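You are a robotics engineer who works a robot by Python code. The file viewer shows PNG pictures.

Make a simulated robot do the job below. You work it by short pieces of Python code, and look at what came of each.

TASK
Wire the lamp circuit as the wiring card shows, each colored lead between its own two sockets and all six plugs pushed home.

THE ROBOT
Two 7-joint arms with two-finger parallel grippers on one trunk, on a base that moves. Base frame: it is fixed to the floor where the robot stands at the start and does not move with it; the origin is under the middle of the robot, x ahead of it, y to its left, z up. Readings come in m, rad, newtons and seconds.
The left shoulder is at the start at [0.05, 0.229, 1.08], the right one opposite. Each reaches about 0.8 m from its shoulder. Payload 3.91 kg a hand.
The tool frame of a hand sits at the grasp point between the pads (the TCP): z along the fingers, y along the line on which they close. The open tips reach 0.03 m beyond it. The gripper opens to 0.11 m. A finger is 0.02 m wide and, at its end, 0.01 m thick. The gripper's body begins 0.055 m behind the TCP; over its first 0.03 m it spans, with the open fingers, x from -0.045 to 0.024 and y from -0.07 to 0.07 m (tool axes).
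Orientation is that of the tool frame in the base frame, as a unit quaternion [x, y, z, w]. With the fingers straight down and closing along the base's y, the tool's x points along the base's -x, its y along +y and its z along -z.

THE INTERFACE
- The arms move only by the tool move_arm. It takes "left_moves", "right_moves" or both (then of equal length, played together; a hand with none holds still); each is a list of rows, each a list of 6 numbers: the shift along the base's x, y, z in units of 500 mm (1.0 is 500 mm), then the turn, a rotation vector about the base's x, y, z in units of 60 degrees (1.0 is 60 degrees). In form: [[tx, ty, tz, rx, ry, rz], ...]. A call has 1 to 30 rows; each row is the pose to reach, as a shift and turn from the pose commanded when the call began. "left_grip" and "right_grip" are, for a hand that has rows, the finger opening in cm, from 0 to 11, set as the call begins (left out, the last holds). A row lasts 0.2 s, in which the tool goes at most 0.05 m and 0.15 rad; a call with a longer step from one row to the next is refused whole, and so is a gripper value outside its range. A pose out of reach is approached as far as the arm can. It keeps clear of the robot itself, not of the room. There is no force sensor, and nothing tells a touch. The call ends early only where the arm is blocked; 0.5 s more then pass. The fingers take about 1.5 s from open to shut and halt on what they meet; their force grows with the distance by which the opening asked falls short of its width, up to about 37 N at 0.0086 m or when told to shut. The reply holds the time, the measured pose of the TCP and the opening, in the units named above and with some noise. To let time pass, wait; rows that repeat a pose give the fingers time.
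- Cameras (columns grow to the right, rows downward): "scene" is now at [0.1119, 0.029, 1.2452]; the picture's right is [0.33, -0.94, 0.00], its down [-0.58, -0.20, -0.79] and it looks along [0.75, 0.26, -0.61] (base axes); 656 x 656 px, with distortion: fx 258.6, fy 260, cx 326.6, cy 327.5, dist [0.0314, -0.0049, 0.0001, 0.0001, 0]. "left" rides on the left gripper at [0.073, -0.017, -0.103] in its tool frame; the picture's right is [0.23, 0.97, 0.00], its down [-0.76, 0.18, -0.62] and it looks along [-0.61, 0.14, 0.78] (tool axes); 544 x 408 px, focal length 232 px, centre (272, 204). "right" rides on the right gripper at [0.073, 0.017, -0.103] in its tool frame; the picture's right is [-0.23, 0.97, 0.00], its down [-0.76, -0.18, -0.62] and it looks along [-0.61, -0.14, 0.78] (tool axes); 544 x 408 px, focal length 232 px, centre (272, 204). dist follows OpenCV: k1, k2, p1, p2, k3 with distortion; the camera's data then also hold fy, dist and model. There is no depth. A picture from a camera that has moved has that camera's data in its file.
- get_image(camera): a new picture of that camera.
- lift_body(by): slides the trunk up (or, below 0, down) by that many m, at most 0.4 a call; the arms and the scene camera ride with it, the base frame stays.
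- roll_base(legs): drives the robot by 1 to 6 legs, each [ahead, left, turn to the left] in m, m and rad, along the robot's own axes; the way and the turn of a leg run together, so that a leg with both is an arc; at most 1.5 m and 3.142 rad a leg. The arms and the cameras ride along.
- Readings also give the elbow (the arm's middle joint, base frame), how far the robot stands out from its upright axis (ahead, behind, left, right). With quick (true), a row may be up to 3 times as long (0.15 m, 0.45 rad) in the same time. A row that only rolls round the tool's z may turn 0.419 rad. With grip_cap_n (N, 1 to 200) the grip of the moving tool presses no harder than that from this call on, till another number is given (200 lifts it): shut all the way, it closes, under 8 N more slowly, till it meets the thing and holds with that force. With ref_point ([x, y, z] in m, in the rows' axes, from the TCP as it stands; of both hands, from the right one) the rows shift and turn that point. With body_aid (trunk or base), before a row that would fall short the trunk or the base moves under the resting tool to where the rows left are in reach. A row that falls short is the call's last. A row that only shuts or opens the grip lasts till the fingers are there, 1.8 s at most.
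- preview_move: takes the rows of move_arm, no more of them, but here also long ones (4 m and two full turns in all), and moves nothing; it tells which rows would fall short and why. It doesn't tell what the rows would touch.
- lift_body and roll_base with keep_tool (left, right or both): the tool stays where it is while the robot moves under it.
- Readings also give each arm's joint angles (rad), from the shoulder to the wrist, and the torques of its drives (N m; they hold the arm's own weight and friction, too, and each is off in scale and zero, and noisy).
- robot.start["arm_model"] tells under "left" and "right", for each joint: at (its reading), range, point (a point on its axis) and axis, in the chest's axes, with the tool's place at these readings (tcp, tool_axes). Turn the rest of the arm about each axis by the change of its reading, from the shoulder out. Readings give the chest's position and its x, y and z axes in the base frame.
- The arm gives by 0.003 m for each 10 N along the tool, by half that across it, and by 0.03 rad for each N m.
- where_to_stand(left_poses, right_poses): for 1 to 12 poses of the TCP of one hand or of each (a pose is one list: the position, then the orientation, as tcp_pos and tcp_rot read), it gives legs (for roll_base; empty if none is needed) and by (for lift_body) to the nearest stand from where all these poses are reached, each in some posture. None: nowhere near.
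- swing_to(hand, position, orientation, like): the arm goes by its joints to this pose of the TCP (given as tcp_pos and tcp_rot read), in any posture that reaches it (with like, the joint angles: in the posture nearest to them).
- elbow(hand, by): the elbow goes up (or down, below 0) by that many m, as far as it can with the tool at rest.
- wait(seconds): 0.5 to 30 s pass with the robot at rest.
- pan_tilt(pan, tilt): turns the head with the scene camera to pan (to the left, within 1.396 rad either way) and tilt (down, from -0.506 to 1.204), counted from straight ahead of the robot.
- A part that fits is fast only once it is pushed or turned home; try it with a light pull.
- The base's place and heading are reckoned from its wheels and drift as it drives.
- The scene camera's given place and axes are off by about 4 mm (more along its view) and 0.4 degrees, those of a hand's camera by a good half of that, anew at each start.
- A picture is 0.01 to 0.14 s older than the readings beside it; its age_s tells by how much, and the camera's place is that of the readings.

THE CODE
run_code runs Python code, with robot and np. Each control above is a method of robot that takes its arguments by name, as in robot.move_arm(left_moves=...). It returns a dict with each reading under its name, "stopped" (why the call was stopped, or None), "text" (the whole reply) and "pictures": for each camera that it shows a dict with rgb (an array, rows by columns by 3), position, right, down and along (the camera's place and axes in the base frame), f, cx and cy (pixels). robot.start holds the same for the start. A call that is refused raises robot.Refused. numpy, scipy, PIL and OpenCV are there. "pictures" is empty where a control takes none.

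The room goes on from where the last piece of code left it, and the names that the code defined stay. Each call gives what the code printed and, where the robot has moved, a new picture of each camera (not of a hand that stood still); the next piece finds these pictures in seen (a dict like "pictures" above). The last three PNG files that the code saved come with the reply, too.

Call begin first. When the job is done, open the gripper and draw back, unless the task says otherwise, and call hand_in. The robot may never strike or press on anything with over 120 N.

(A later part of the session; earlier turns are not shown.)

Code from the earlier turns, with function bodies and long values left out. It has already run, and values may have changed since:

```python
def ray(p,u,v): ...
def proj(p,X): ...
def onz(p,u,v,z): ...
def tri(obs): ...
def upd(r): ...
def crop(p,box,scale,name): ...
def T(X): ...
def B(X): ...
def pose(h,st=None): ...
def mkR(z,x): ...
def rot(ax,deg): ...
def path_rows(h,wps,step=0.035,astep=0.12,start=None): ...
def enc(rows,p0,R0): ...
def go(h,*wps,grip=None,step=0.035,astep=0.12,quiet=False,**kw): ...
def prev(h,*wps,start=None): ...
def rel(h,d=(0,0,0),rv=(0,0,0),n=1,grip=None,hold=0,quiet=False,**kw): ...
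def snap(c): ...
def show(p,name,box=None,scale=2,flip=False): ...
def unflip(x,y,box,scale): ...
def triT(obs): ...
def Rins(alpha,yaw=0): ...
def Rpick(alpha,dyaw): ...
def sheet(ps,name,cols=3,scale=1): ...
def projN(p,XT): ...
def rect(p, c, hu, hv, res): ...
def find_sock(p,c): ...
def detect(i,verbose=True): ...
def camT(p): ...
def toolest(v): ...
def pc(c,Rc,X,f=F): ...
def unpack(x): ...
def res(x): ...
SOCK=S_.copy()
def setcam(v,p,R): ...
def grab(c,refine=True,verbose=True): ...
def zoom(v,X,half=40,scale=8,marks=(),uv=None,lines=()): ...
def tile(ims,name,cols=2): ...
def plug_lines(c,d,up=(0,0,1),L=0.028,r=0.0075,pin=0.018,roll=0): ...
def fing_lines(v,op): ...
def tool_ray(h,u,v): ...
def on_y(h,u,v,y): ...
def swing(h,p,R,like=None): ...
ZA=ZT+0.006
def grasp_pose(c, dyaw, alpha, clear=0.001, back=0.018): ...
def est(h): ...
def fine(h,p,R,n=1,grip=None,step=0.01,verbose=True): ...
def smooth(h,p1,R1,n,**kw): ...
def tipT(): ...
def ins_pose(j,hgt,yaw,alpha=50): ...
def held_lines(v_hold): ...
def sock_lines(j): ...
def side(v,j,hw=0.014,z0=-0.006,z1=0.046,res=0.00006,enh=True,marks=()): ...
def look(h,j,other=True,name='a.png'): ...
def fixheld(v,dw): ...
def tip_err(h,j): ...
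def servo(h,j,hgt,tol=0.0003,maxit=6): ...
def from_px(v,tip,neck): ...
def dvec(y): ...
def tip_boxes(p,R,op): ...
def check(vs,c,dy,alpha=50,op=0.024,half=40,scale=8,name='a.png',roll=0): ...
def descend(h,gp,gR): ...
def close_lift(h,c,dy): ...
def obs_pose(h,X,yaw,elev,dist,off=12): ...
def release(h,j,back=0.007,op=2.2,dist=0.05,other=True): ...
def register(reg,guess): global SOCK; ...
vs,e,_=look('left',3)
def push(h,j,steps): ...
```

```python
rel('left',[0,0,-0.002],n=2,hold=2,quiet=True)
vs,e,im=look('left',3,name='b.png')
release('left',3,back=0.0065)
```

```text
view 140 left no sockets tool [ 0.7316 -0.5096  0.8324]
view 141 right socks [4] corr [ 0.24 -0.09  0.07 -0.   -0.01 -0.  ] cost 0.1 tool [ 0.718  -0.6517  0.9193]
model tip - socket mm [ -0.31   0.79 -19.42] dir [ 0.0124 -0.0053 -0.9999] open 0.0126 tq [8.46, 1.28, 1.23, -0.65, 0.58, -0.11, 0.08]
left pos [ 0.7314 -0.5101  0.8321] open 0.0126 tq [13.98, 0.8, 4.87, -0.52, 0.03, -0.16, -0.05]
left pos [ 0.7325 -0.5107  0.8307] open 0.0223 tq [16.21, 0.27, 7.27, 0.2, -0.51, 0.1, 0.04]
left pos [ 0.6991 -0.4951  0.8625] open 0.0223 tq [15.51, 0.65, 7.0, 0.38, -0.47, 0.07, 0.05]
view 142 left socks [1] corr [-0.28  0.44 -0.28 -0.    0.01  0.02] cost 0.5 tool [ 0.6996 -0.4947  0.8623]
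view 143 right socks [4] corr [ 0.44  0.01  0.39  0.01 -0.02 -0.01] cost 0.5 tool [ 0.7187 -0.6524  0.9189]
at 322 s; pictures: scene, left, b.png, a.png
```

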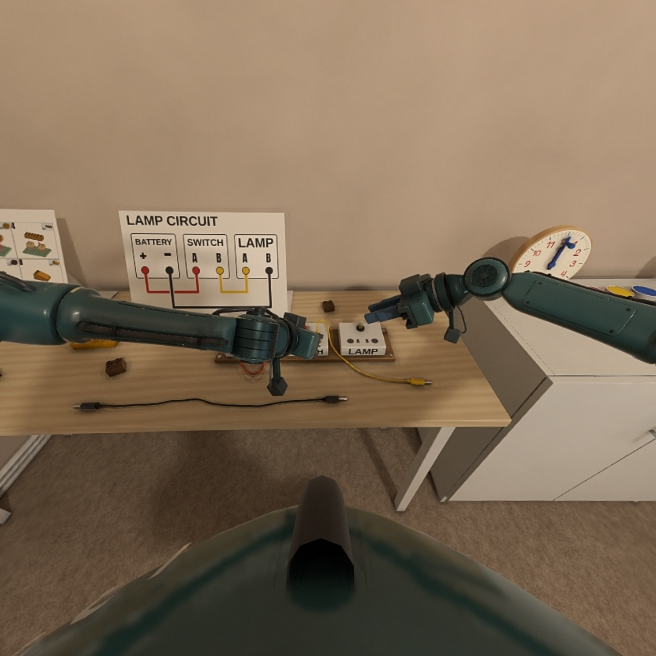

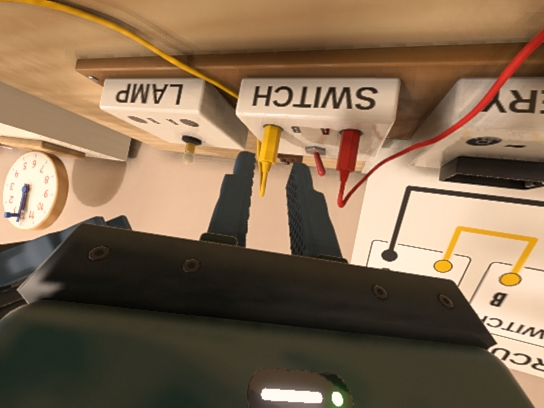

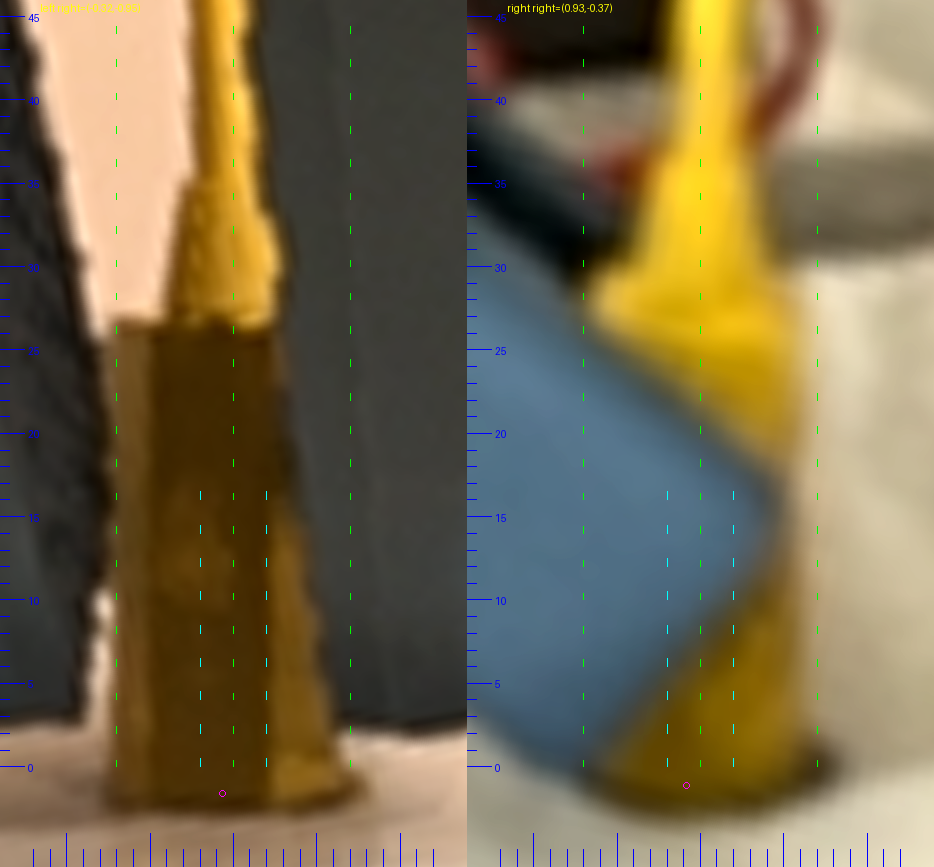

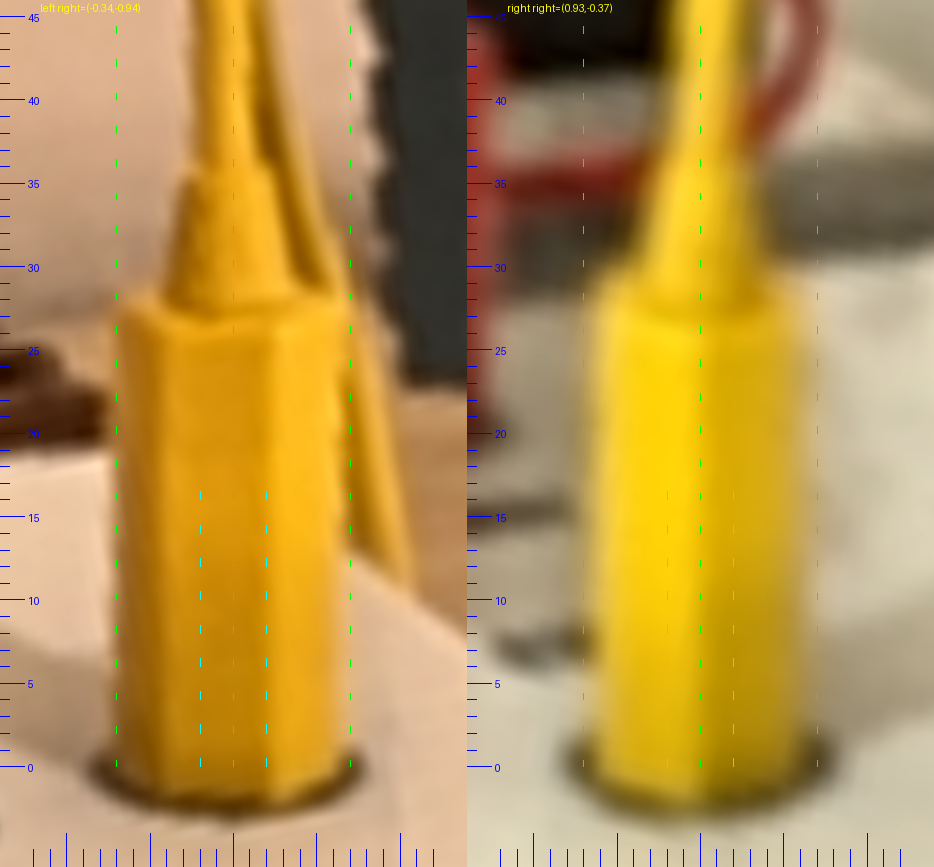

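```python
go('left',([0.64,-0.46,0.93],Rins(50,-25)),([0.60,-0.33,0.98],Rins(40,-40)))
s1=grab('scene');c=T(onz(s1,417,381,ZA));print(c);dy=-92
gp,gR=grasp_pose(c,dy,50)
WP=[([0.68,-0.70,0.96],Rins(30,80)),([0.66,-0.73,0.92],Rins(0,88)),(gp+[0,0,0.07],gR)]
prev('right',*WP,(gp,gR))
go('right',*WP,step=0.025,astep=0.1)
a=grab('right');check([a],c,dy)
```

```text
left pos [ 0.6009 -0.3278  0.9788] err mm [ 0.9  2.2 -1.2] rot err deg [-0.56  0.01 -0.01] open 0.0223 q [2.086, 1.297, -1.937, 2.299, 1.522, -0.909, 0.38]
view 144 scene
[ 0.6595 -0.7378  0.767 ]
every row is in reach
right pos [ 0.662  -0.7211  0.8608] err mm [2.  1.  0.2] rot err deg [-0.48  0.05  0.03] open 0.0237 q [1.747, 0.29, -2.061, 1.48, 1.504, -1.801, -0.424]
view 145 right no sockets tool [ 0.6617 -0.7218  0.8618]
at 328 s; pictures: scene, right, left, a.png
```

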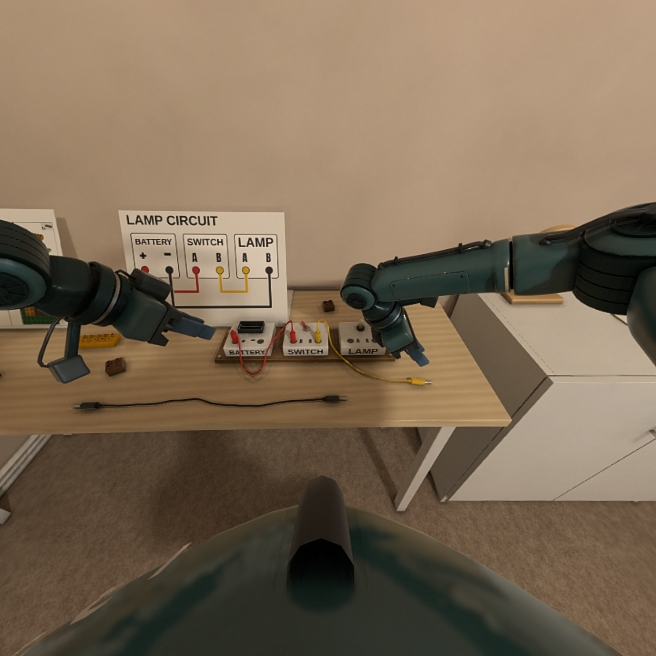

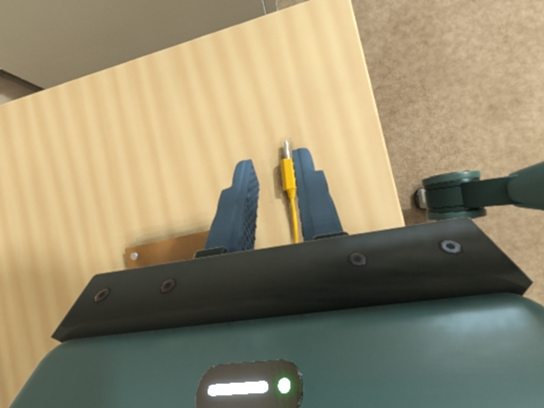

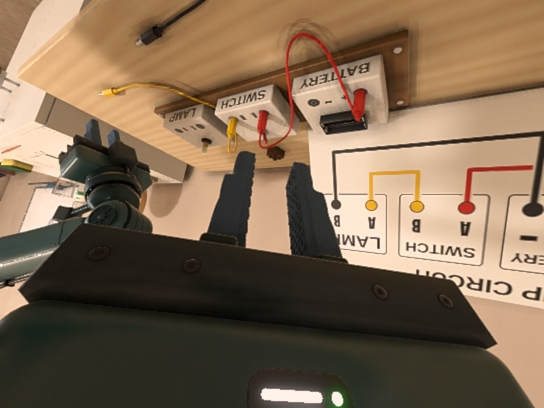

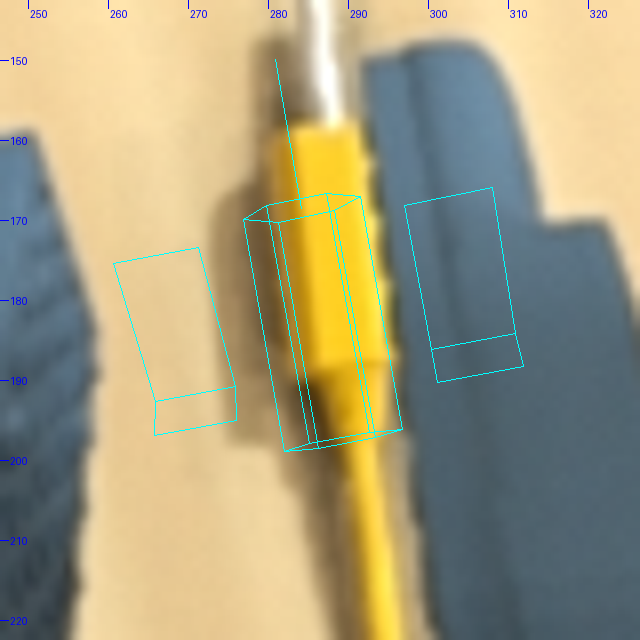

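```python
c,dy=from_px(a,(285.3,139.8),(291.5,198));print(c,dy)
gp,gR=grasp_pose(c,dy,50,back=0.0185)
fine('right',gp+[0,0,0.015],gR,n=1)
b0=grab('right');check([a,b0],c,dy)
```

```text
len 0.0555495842416792
[ 0.6557 -0.7465  0.767 ] -96.05040964471543
right at [ 0.6584 -0.7292  0.8065] err mm [1.  1.  0.8] rot [0.24 0.26 0.11] open 0.0237 tq [14.75, 1.94, 5.48, -1.78, -0.16, -0.43, 0.01]
view 146 right no sockets tool [ 0.6584 -0.7292  0.8065]
at 330 s; pictures: scene, right, a.png
```

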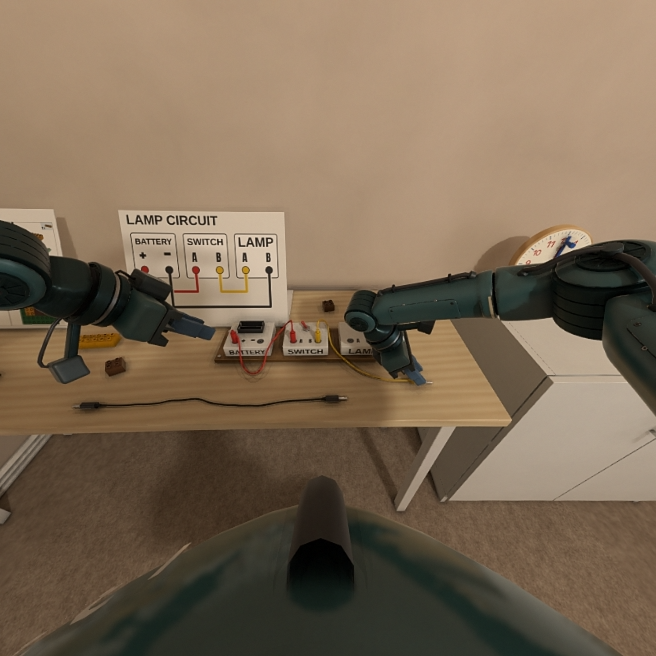

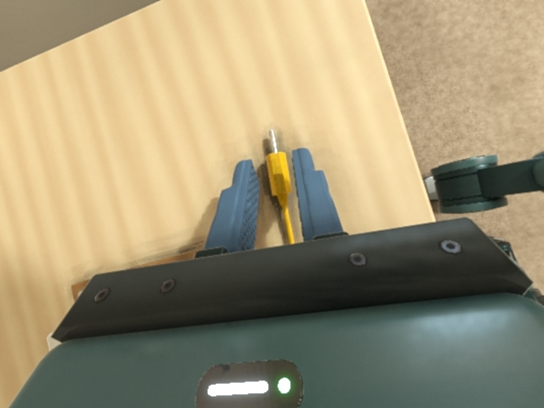

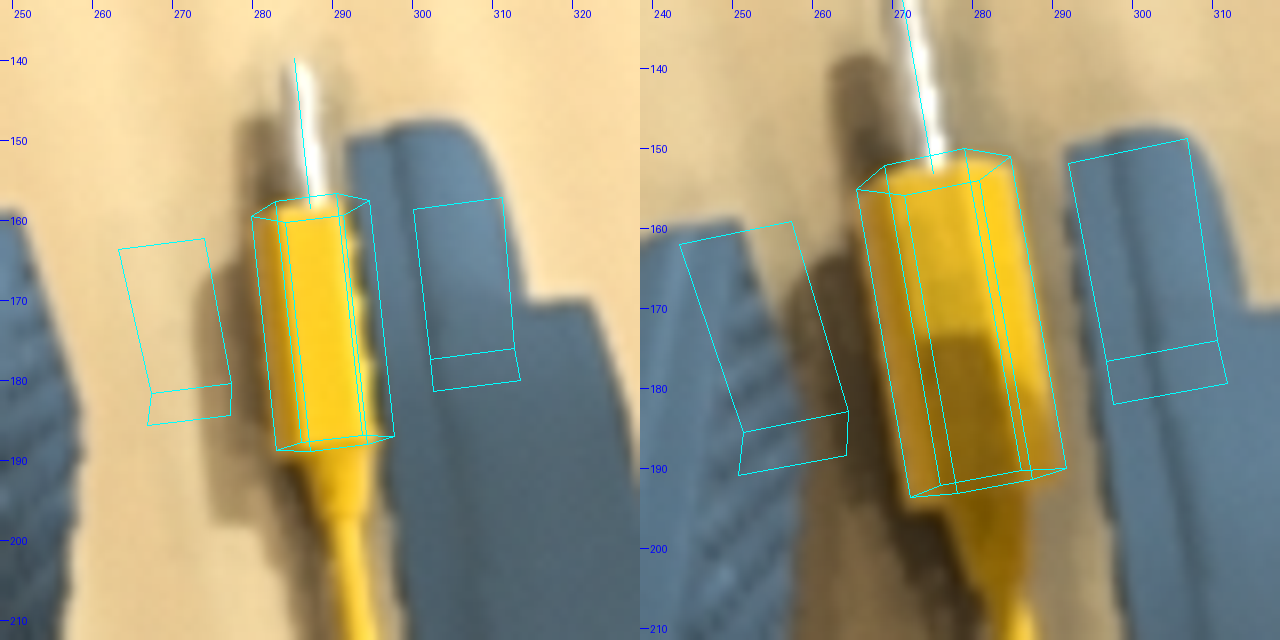

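```python
c=c-dvec(dy)*0.0009
gp,gR=grasp_pose(c,dy,50,back=0.0185)
b=descend('right',gp,gR)
check([b],c,dy,name='b.png')
e=b['tool'][0]-gp
if np.abs(e).max()<0.0013:
    g1,g2=close_lift('right',c,dy)
```

```text
err [-0.5994 -1.3903  0.8839]
right pos [ 0.6564 -0.729   0.7901] open 0.0237 tq [14.38, 0.95, 5.19, -2.0, -0.1, -0.47, 0.05]
view 149 right no sockets tool [ 0.6564 -0.7297  0.7907]
err [-1.028  -0.3227  0.1003] [0.1633 0.2232 0.0673]
right pos [ 0.6562 -0.7291  0.79  ] open 0.0124 tq [14.33, 1.36, 5.22, -1.94, -0.11, -0.49, 0.06]
view 150 right no sockets tool [ 0.6567 -0.7296  0.7906]
{'c': array([-0.0028,  0.    ,  0.0284]), 'd': array([0.7685, 0.    , 0.6399])}
right pos [ 0.6579 -0.7291  0.8103] open 0.0124 tq [14.16, 1.61, 5.35, -2.24, -0.04, -0.54, -0.01]
view 151 right no sockets tool [ 0.6574 -0.7302  0.8111]
at 335 s; pictures: scene, right, b.png, a.png
```

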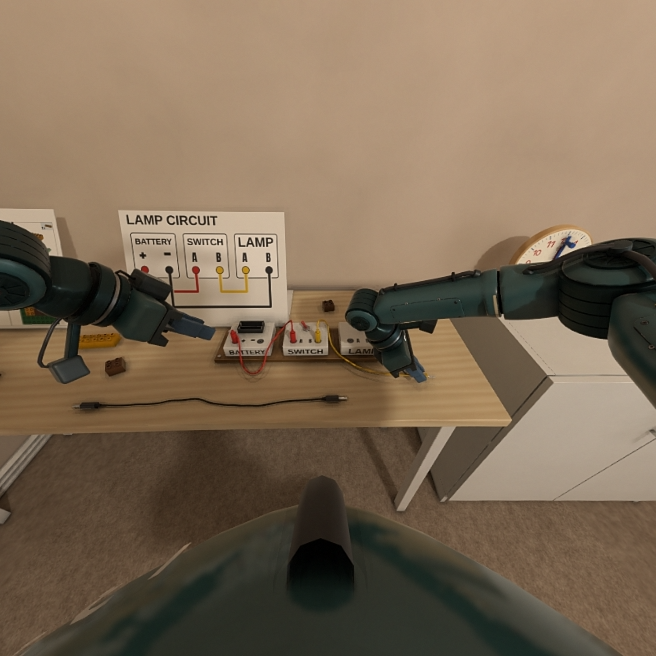

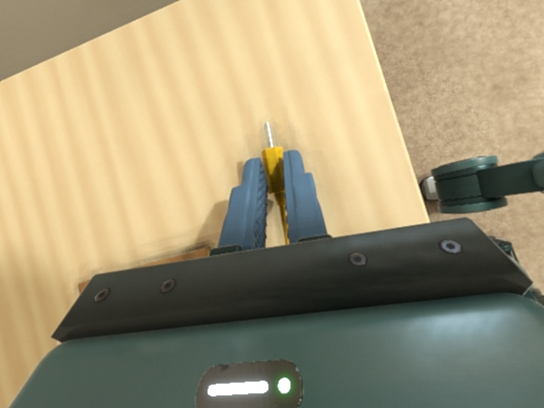

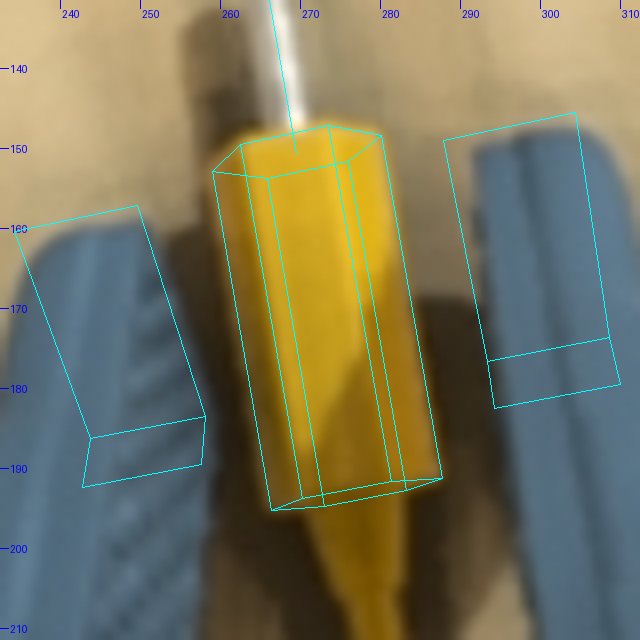

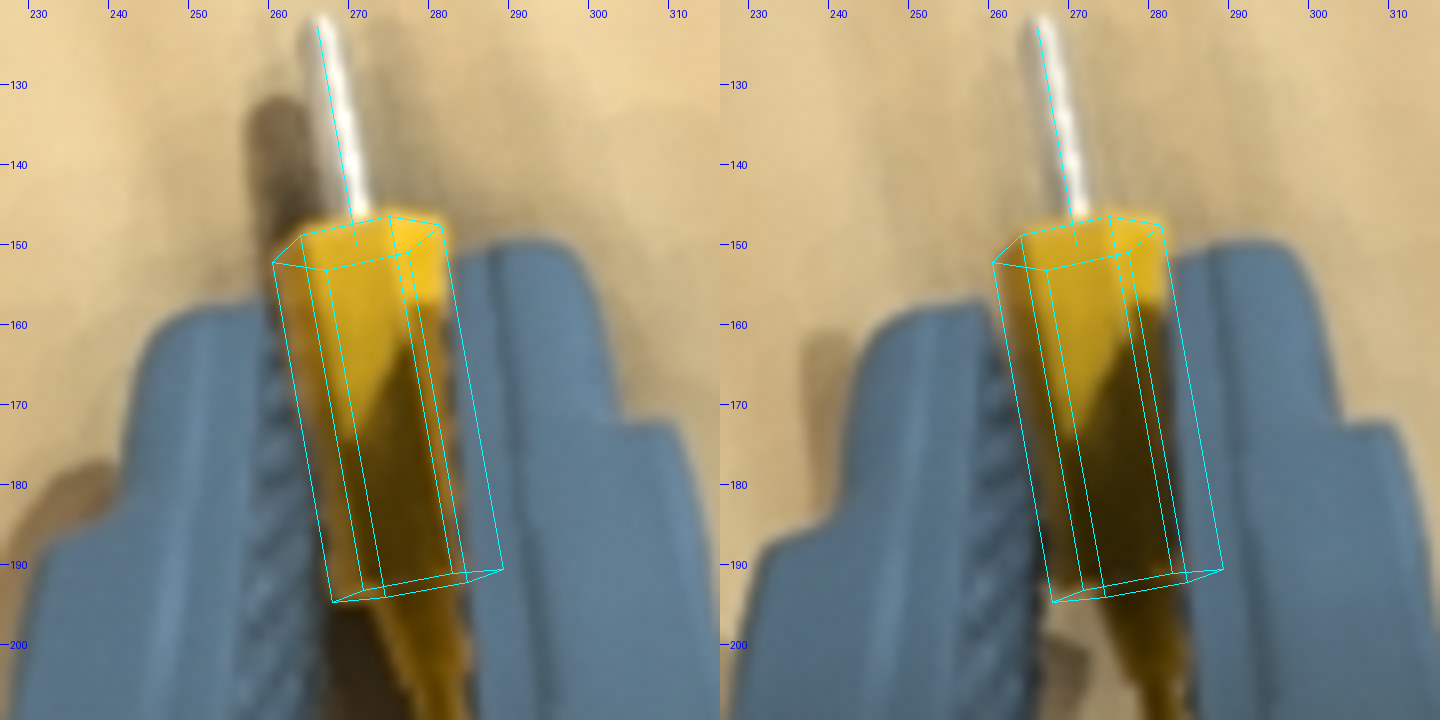

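```python
WP=[([0.65,-0.70,0.86],gR),([0.645,-0.675,0.89],Rins(0,84)),([0.635,-0.66,0.89],Rins(50,55)),([0.645,-0.635,0.868],Rins(50,38))]
p,R=ins_pose(4,0.012,35)
prev('right',*WP,(p,R))
go('right',*WP,step=0.015,astep=0.09)
s1=grab('scene');l1=grab('left');tile([zoom(s1,None,60,6,uv=(345,350)),zoom(l1,[0.71,-0.58,0.81],60,6).rotate(180)],'a.png',2)
```

```text
every row is in reach
right pos [ 0.6438 -0.6334  0.8688] err mm [-1.2  1.6  0.8] rot err deg [-0.01  0.26  0.04] open 0.0124 q [1.299, 0.937, -1.573, 2.168, 0.705, -0.792, 0.843]
view 152 scene
view 153 left socks [1, 5] corr [-0.16 -0.21  0.02 -0.01  0.01 -0.02] cost 0.2 tool [ 0.6018 -0.3281  0.9796]
at 341 s; pictures: scene, right, a.png
```

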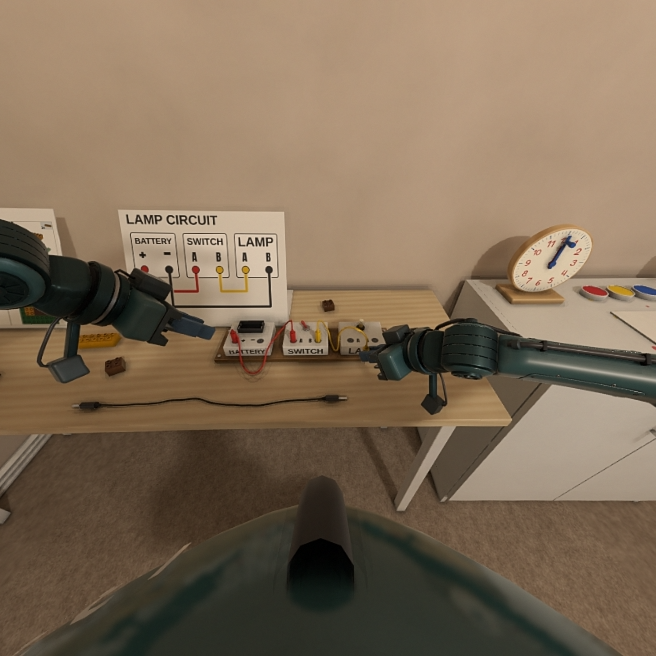

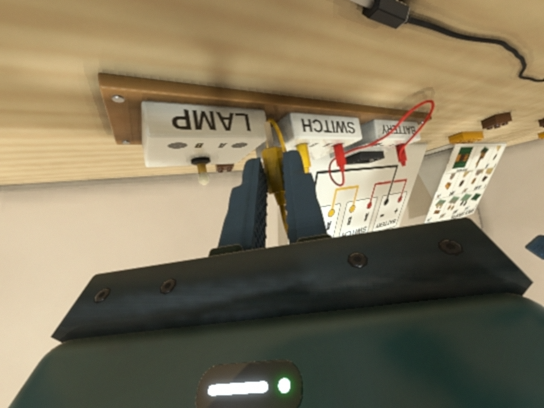

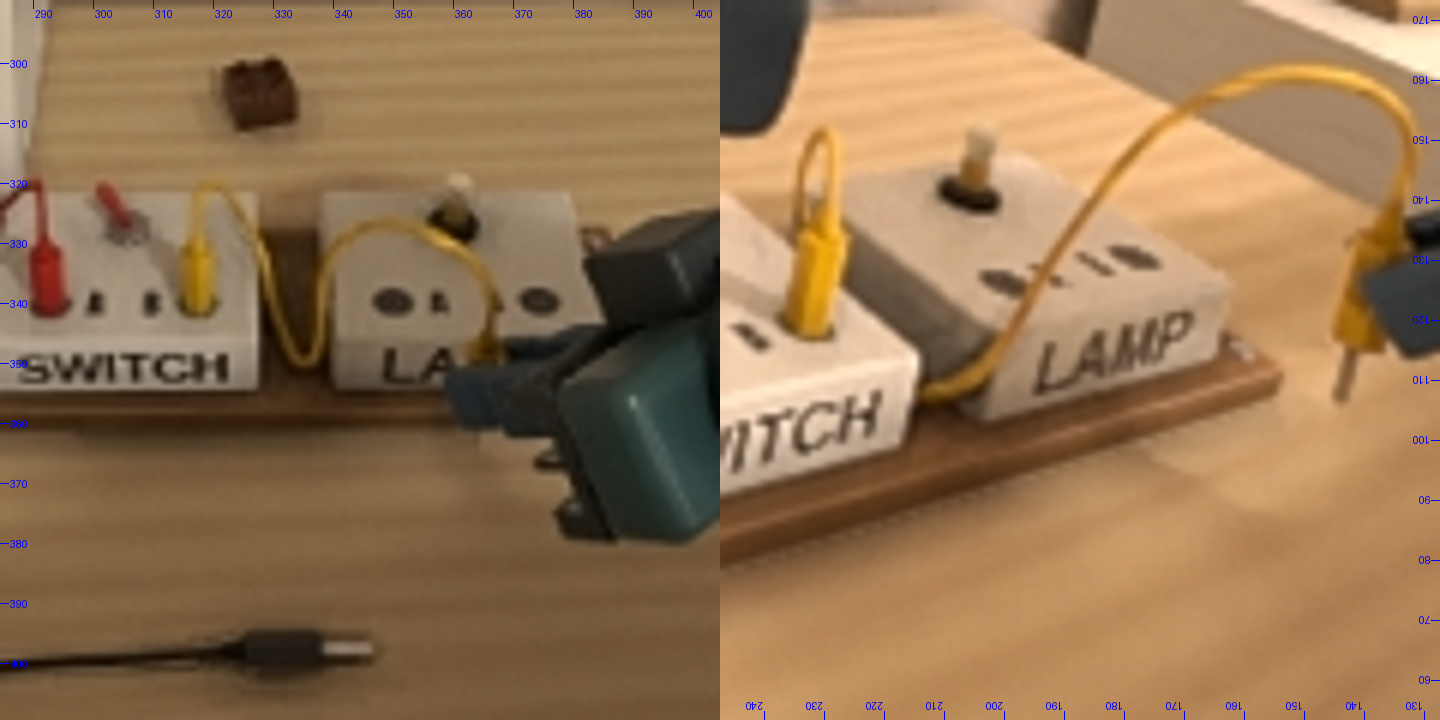

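```python
p,R=ins_pose(4,0.012,30)
go('right',(p+[-0.03,-0.01,0.003],R),(p,R),step=0.008,astep=0.04)
OB=obs_pose('left',SOCK[4]+[0,0,0.01],-55,24,0.28);print(OB[0])
prev('left',(OB[0]+[-0.03,0.06,0.04],OB[1]),OB)
go('left',(OB[0]+[-0.03,0.06,0.04],OB[1]),OB,step=0.025)
vs,e,_=look('right',4)
```

```text
right pos [ 0.7333 -0.6127  0.864 ] err mm [ 0.9 -0.5  1. ] rot err deg [-0.06  0.15  0.29] open 0.0124 q [1.312, 0.709, -1.545, 1.84, 0.716, -0.81, 0.873]
[ 0.6917 -0.4832  0.9273]
every row is in reach
left pos [ 0.69   -0.4841  0.9283] err mm [-1.8 -0.9  1. ] rot err deg [ 0.44 -0.01 -0.03] open 0.0223 q [1.751, 0.766, -1.918, 1.936, 1.21, -0.421, 0.489]
view 154 right socks [4, 5] corr [-1.04 -0.37 -0.23 -0.07  0.01  0.03] cost 2.2 tool [ 0.7319 -0.6129  0.864 ]
view 155 left socks [4, 5] corr [-0.54 -0.46  0.39 -0.05  0.01 -0.02] cost 1.1 tool [ 0.6901 -0.4844  0.9285]
model tip - socket mm [-0.69 -0.63 12.91] dir [-0.0018 -0.0014 -1.    ] open 0.0124 tq [12.5, 2.19, 7.4, 0.34, -0.31, 0.64, 0.01]
at 346 s; pictures: scene, right, left, a.png
```

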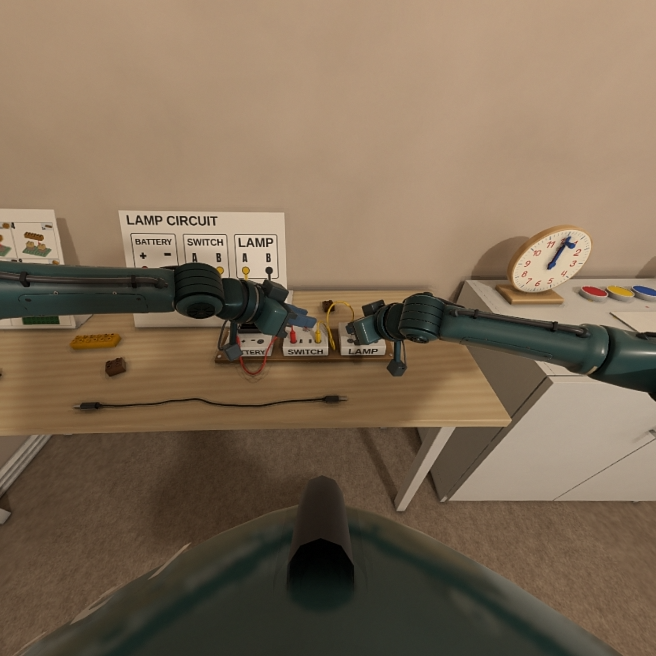

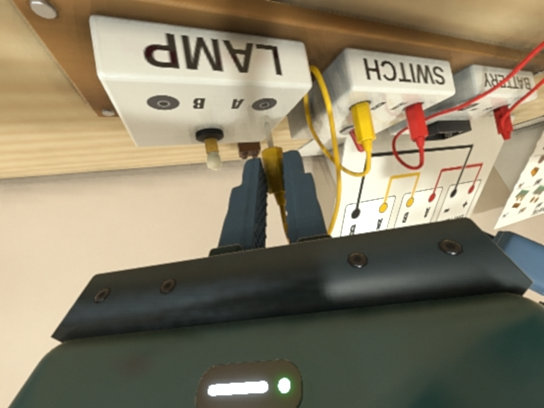

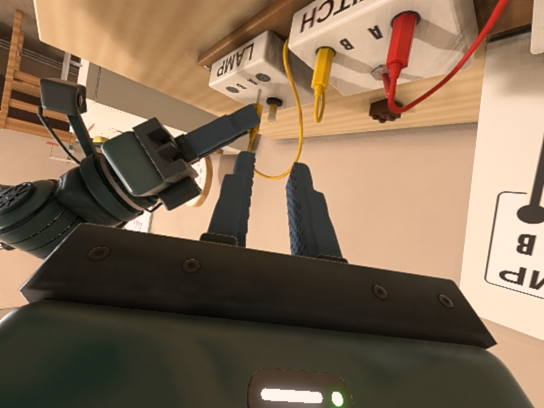

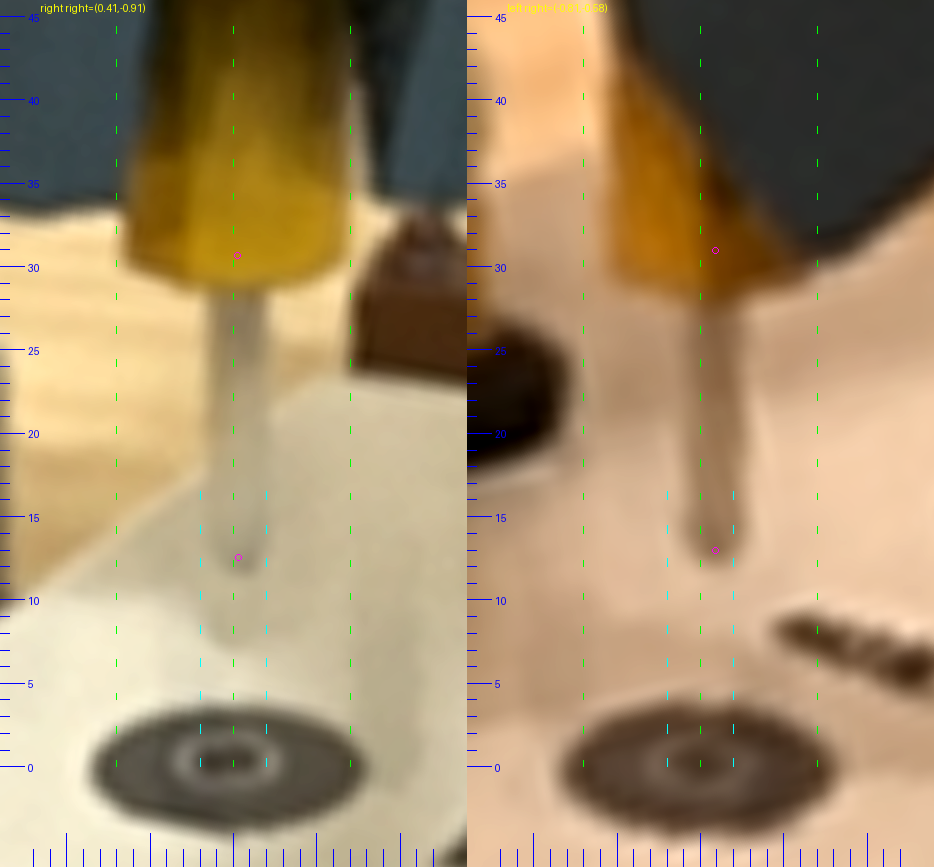

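```python
fixheld(vs[0],[0.1,-0.2,-1.0])
rel('right',[0.00045,0.0009,-0.0092],n=4,hold=2,quiet=True)
vs,e,_=look('right',4)
```

```text
view 156 right socks [5] corr [ 0.21 -0.21  0.68 -0.01 -0.01  0.  ] cost 0.6 tool [ 0.7332 -0.6121  0.8538]
view 157 left socks [5] corr [-0.42 -0.29  0.16 -0.02  0.01 -0.03] cost 0.5 tool [ 0.6903 -0.484   0.9284]
model tip - socket mm [ 0.68 -0.02  1.76] dir [-0.0025  0.     -1.    ] open 0.0124 tq [12.76, 1.66, 7.24, 0.62, -0.29, 0.55, 0.02]
at 347 s; pictures: scene, right, a.png
```

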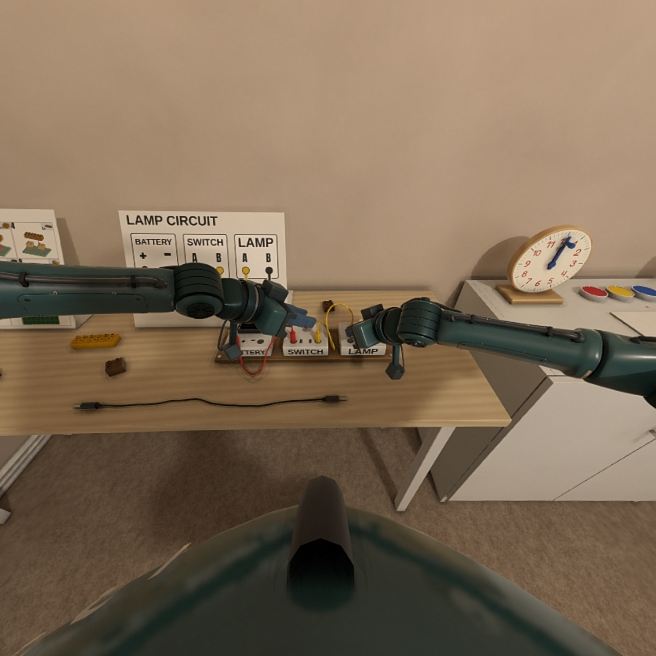

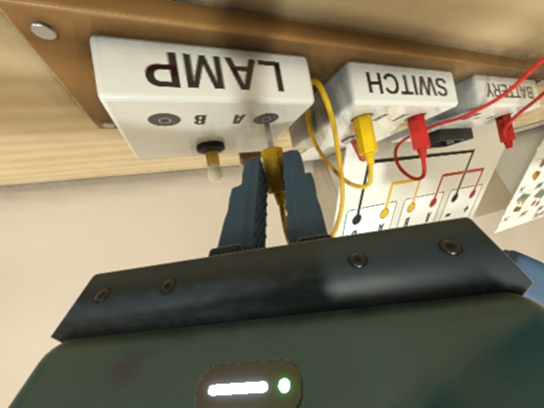

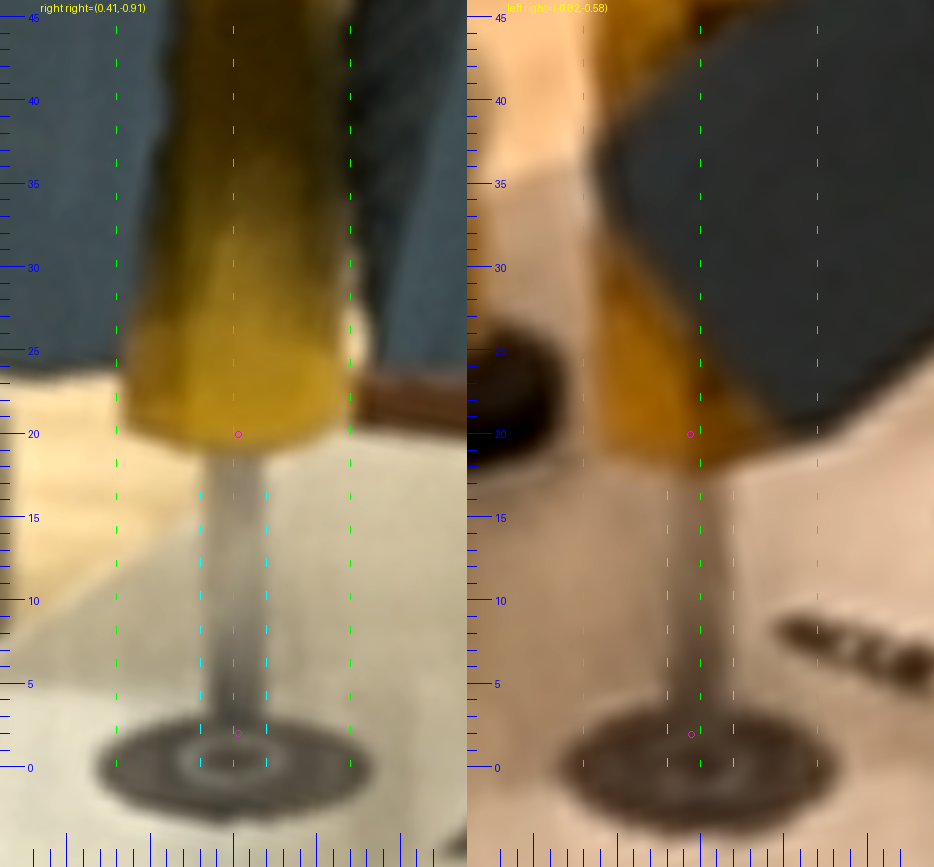

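```python
rel('right',[0,0,-0.0045],n=4,hold=2,quiet=True)
vs,e,_=look('right',4)
```

```text
view 158 right socks [5] corr [-0.11 -0.17 -0.29  0.    0.   -0.  ] cost 0.2 tool [ 0.734  -0.612   0.8482]
view 159 left socks [5] corr [-0.55 -0.33  0.15 -0.02  0.01 -0.03] cost 0.7 tool [ 0.69   -0.484   0.9284]
model tip - socket mm [ 1.42  0.15 -3.8 ] dir [-0.0025  0.0003 -1.    ] open 0.0124 tq [12.28, 2.27, 7.47, 0.98, -0.38, 0.51, 0.1]
at 349 s; pictures: scene, right, a.png
```

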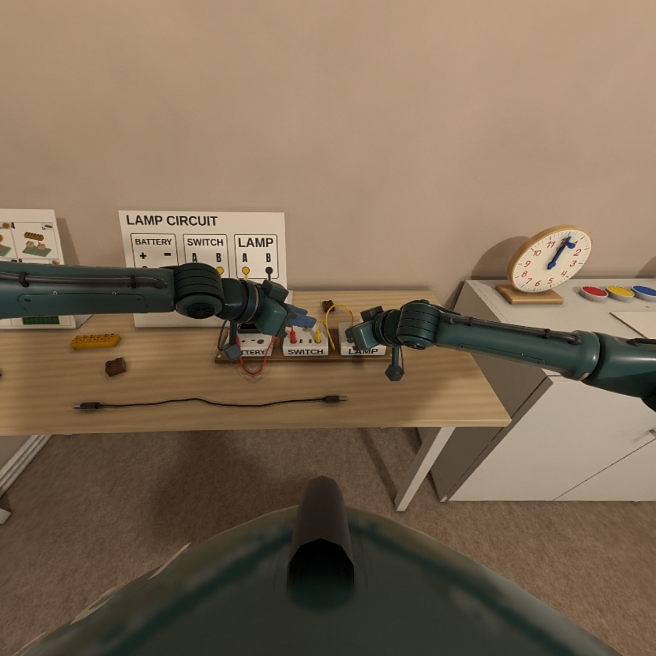

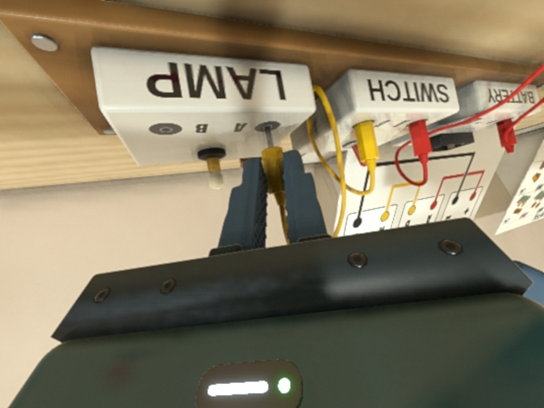

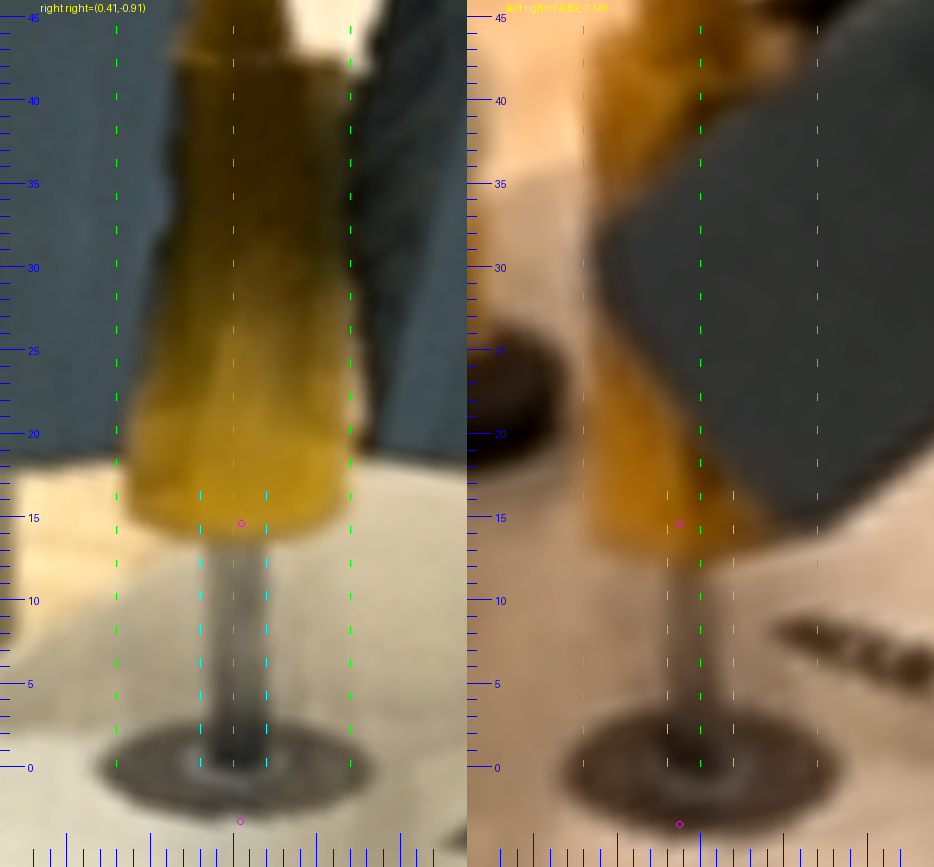

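```python
rel('right',[-0.00035,-0.00015,0],n=1,hold=1,quiet=True)
vs=push('right',4,(0.004,0.005,0.005))
```

```text
view 160 right socks [5] corr [ 0.09  0.42  0.25  0.   -0.    0.  ] cost 0.3 tool [ 0.734  -0.6121  0.8456]
view 161 left socks [5] corr [-0.52 -0.31  0.13 -0.02  0.01 -0.03] cost 0.6 tool [ 0.6901 -0.4839  0.9284]
model tip - socket mm [ 1.74  0.12 -6.33] dir [ 0.0028  0.0017 -1.    ] open 0.0124 tq [11.0, 1.73, 6.51, 0.18, -0.19, 0.36, 0.08]
view 162 right socks [5] corr [ 0.07 -1.01  0.22 -0.01 -0.   -0.  ] cost 1.0 tool [ 0.733  -0.6121  0.8411]
view 163 left no sockets tool [ 0.6906 -0.4836  0.9283]
model tip - socket mm [  0.72   0.13 -10.75] dir [ 0.0036  0.0022 -1.    ] open 0.0124 tq [10.69, 1.62, 6.08, 0.25, -0.11, 0.45, 0.08]
view 164 right socks [5] corr [ 0.08 -0.34  0.26 -0.01 -0.   -0.  ] cost 0.3 tool [ 0.733  -0.6124  0.8379]
view 165 left no sockets tool [ 0.69   -0.4846  0.9284]
model tip - socket mm [  1.01   0.08 -13.78] dir [ 0.0091  0.0069 -0.9999] open 0.0124 tq [9.25, 2.87, 4.03, 0.36, 0.32, -0.3, 0.04]
at 353 s; pictures: scene, right, a.png
```

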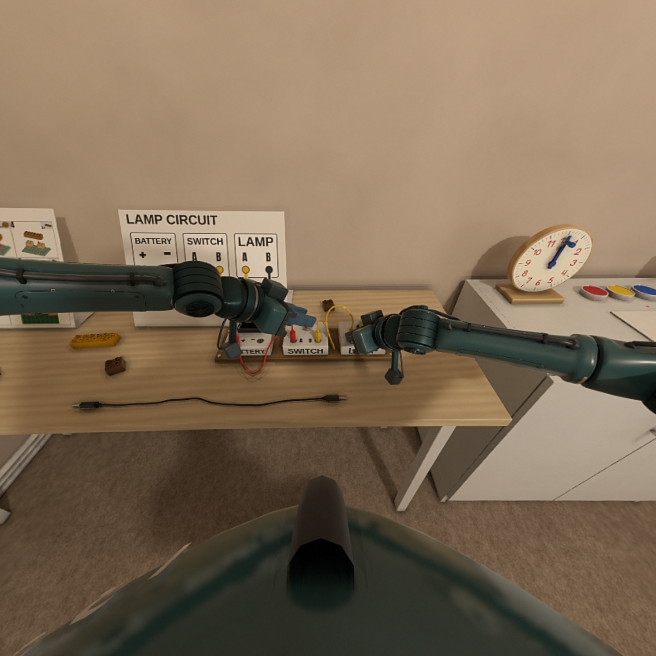

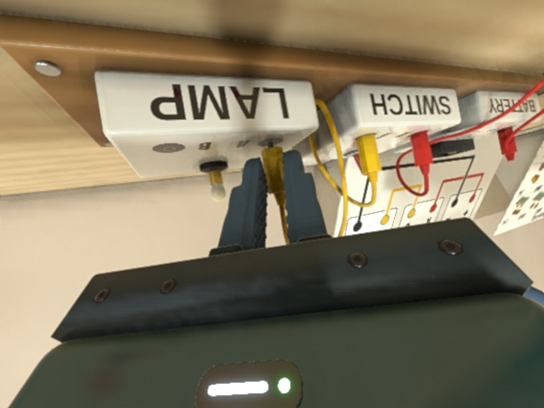

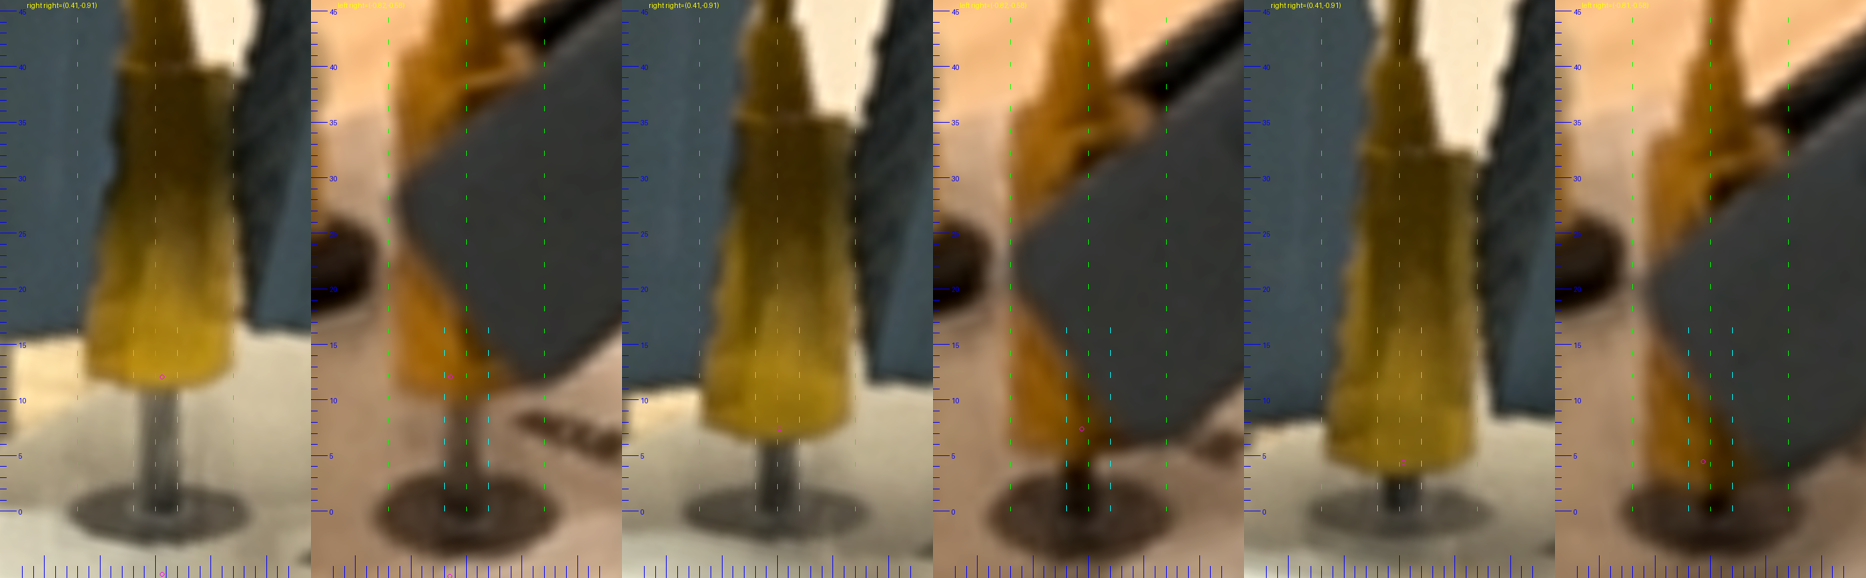

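```python
vs=push('right',4,(0.004,0.003,0.002))
```

```text
view 166 right socks [5] corr [ 0.06 -0.29  0.2  -0.01 -0.   -0.  ] cost 0.2 tool [ 0.7325 -0.6125  0.8342]
view 167 left no sockets tool [ 0.6904 -0.4842  0.9277]
model tip - socket mm [  0.55  -0.02 -17.47] dir [ 0.0102  0.0065 -0.9999] open 0.0124 tq [8.78, 2.62, 4.0, -0.63, 0.28, -0.21, 0.02]
view 168 right socks [5] corr [ 0.1  -0.5   0.44 -0.01 -0.   -0.  ] cost 0.6 tool [ 0.7331 -0.6124  0.833 ]
view 169 left no sockets tool [ 0.6901 -0.4844  0.9279]
model tip - socket mm [  1.19   0.   -18.66] dir [ 0.0109  0.0061 -0.9999] open 0.0124 tq [7.35, 2.14, 2.73, -0.1, 0.5, -0.22, 0.04]
view 170 right socks [5] corr [ 0.14  0.14  0.92 -0.01 -0.    0.  ] cost 0.9 tool [ 0.7331 -0.6124  0.8328]
view 171 left no sockets tool [ 0.6899 -0.4844  0.928 ]
model tip - socket mm [  1.4    0.01 -18.76] dir [ 0.0146  0.0068 -0.9999] open 0.0124 tq [5.97, 1.98, 1.43, -0.55, 0.73, -0.39, 0.04]
at 356 s; pictures: scene, right, a.png
```

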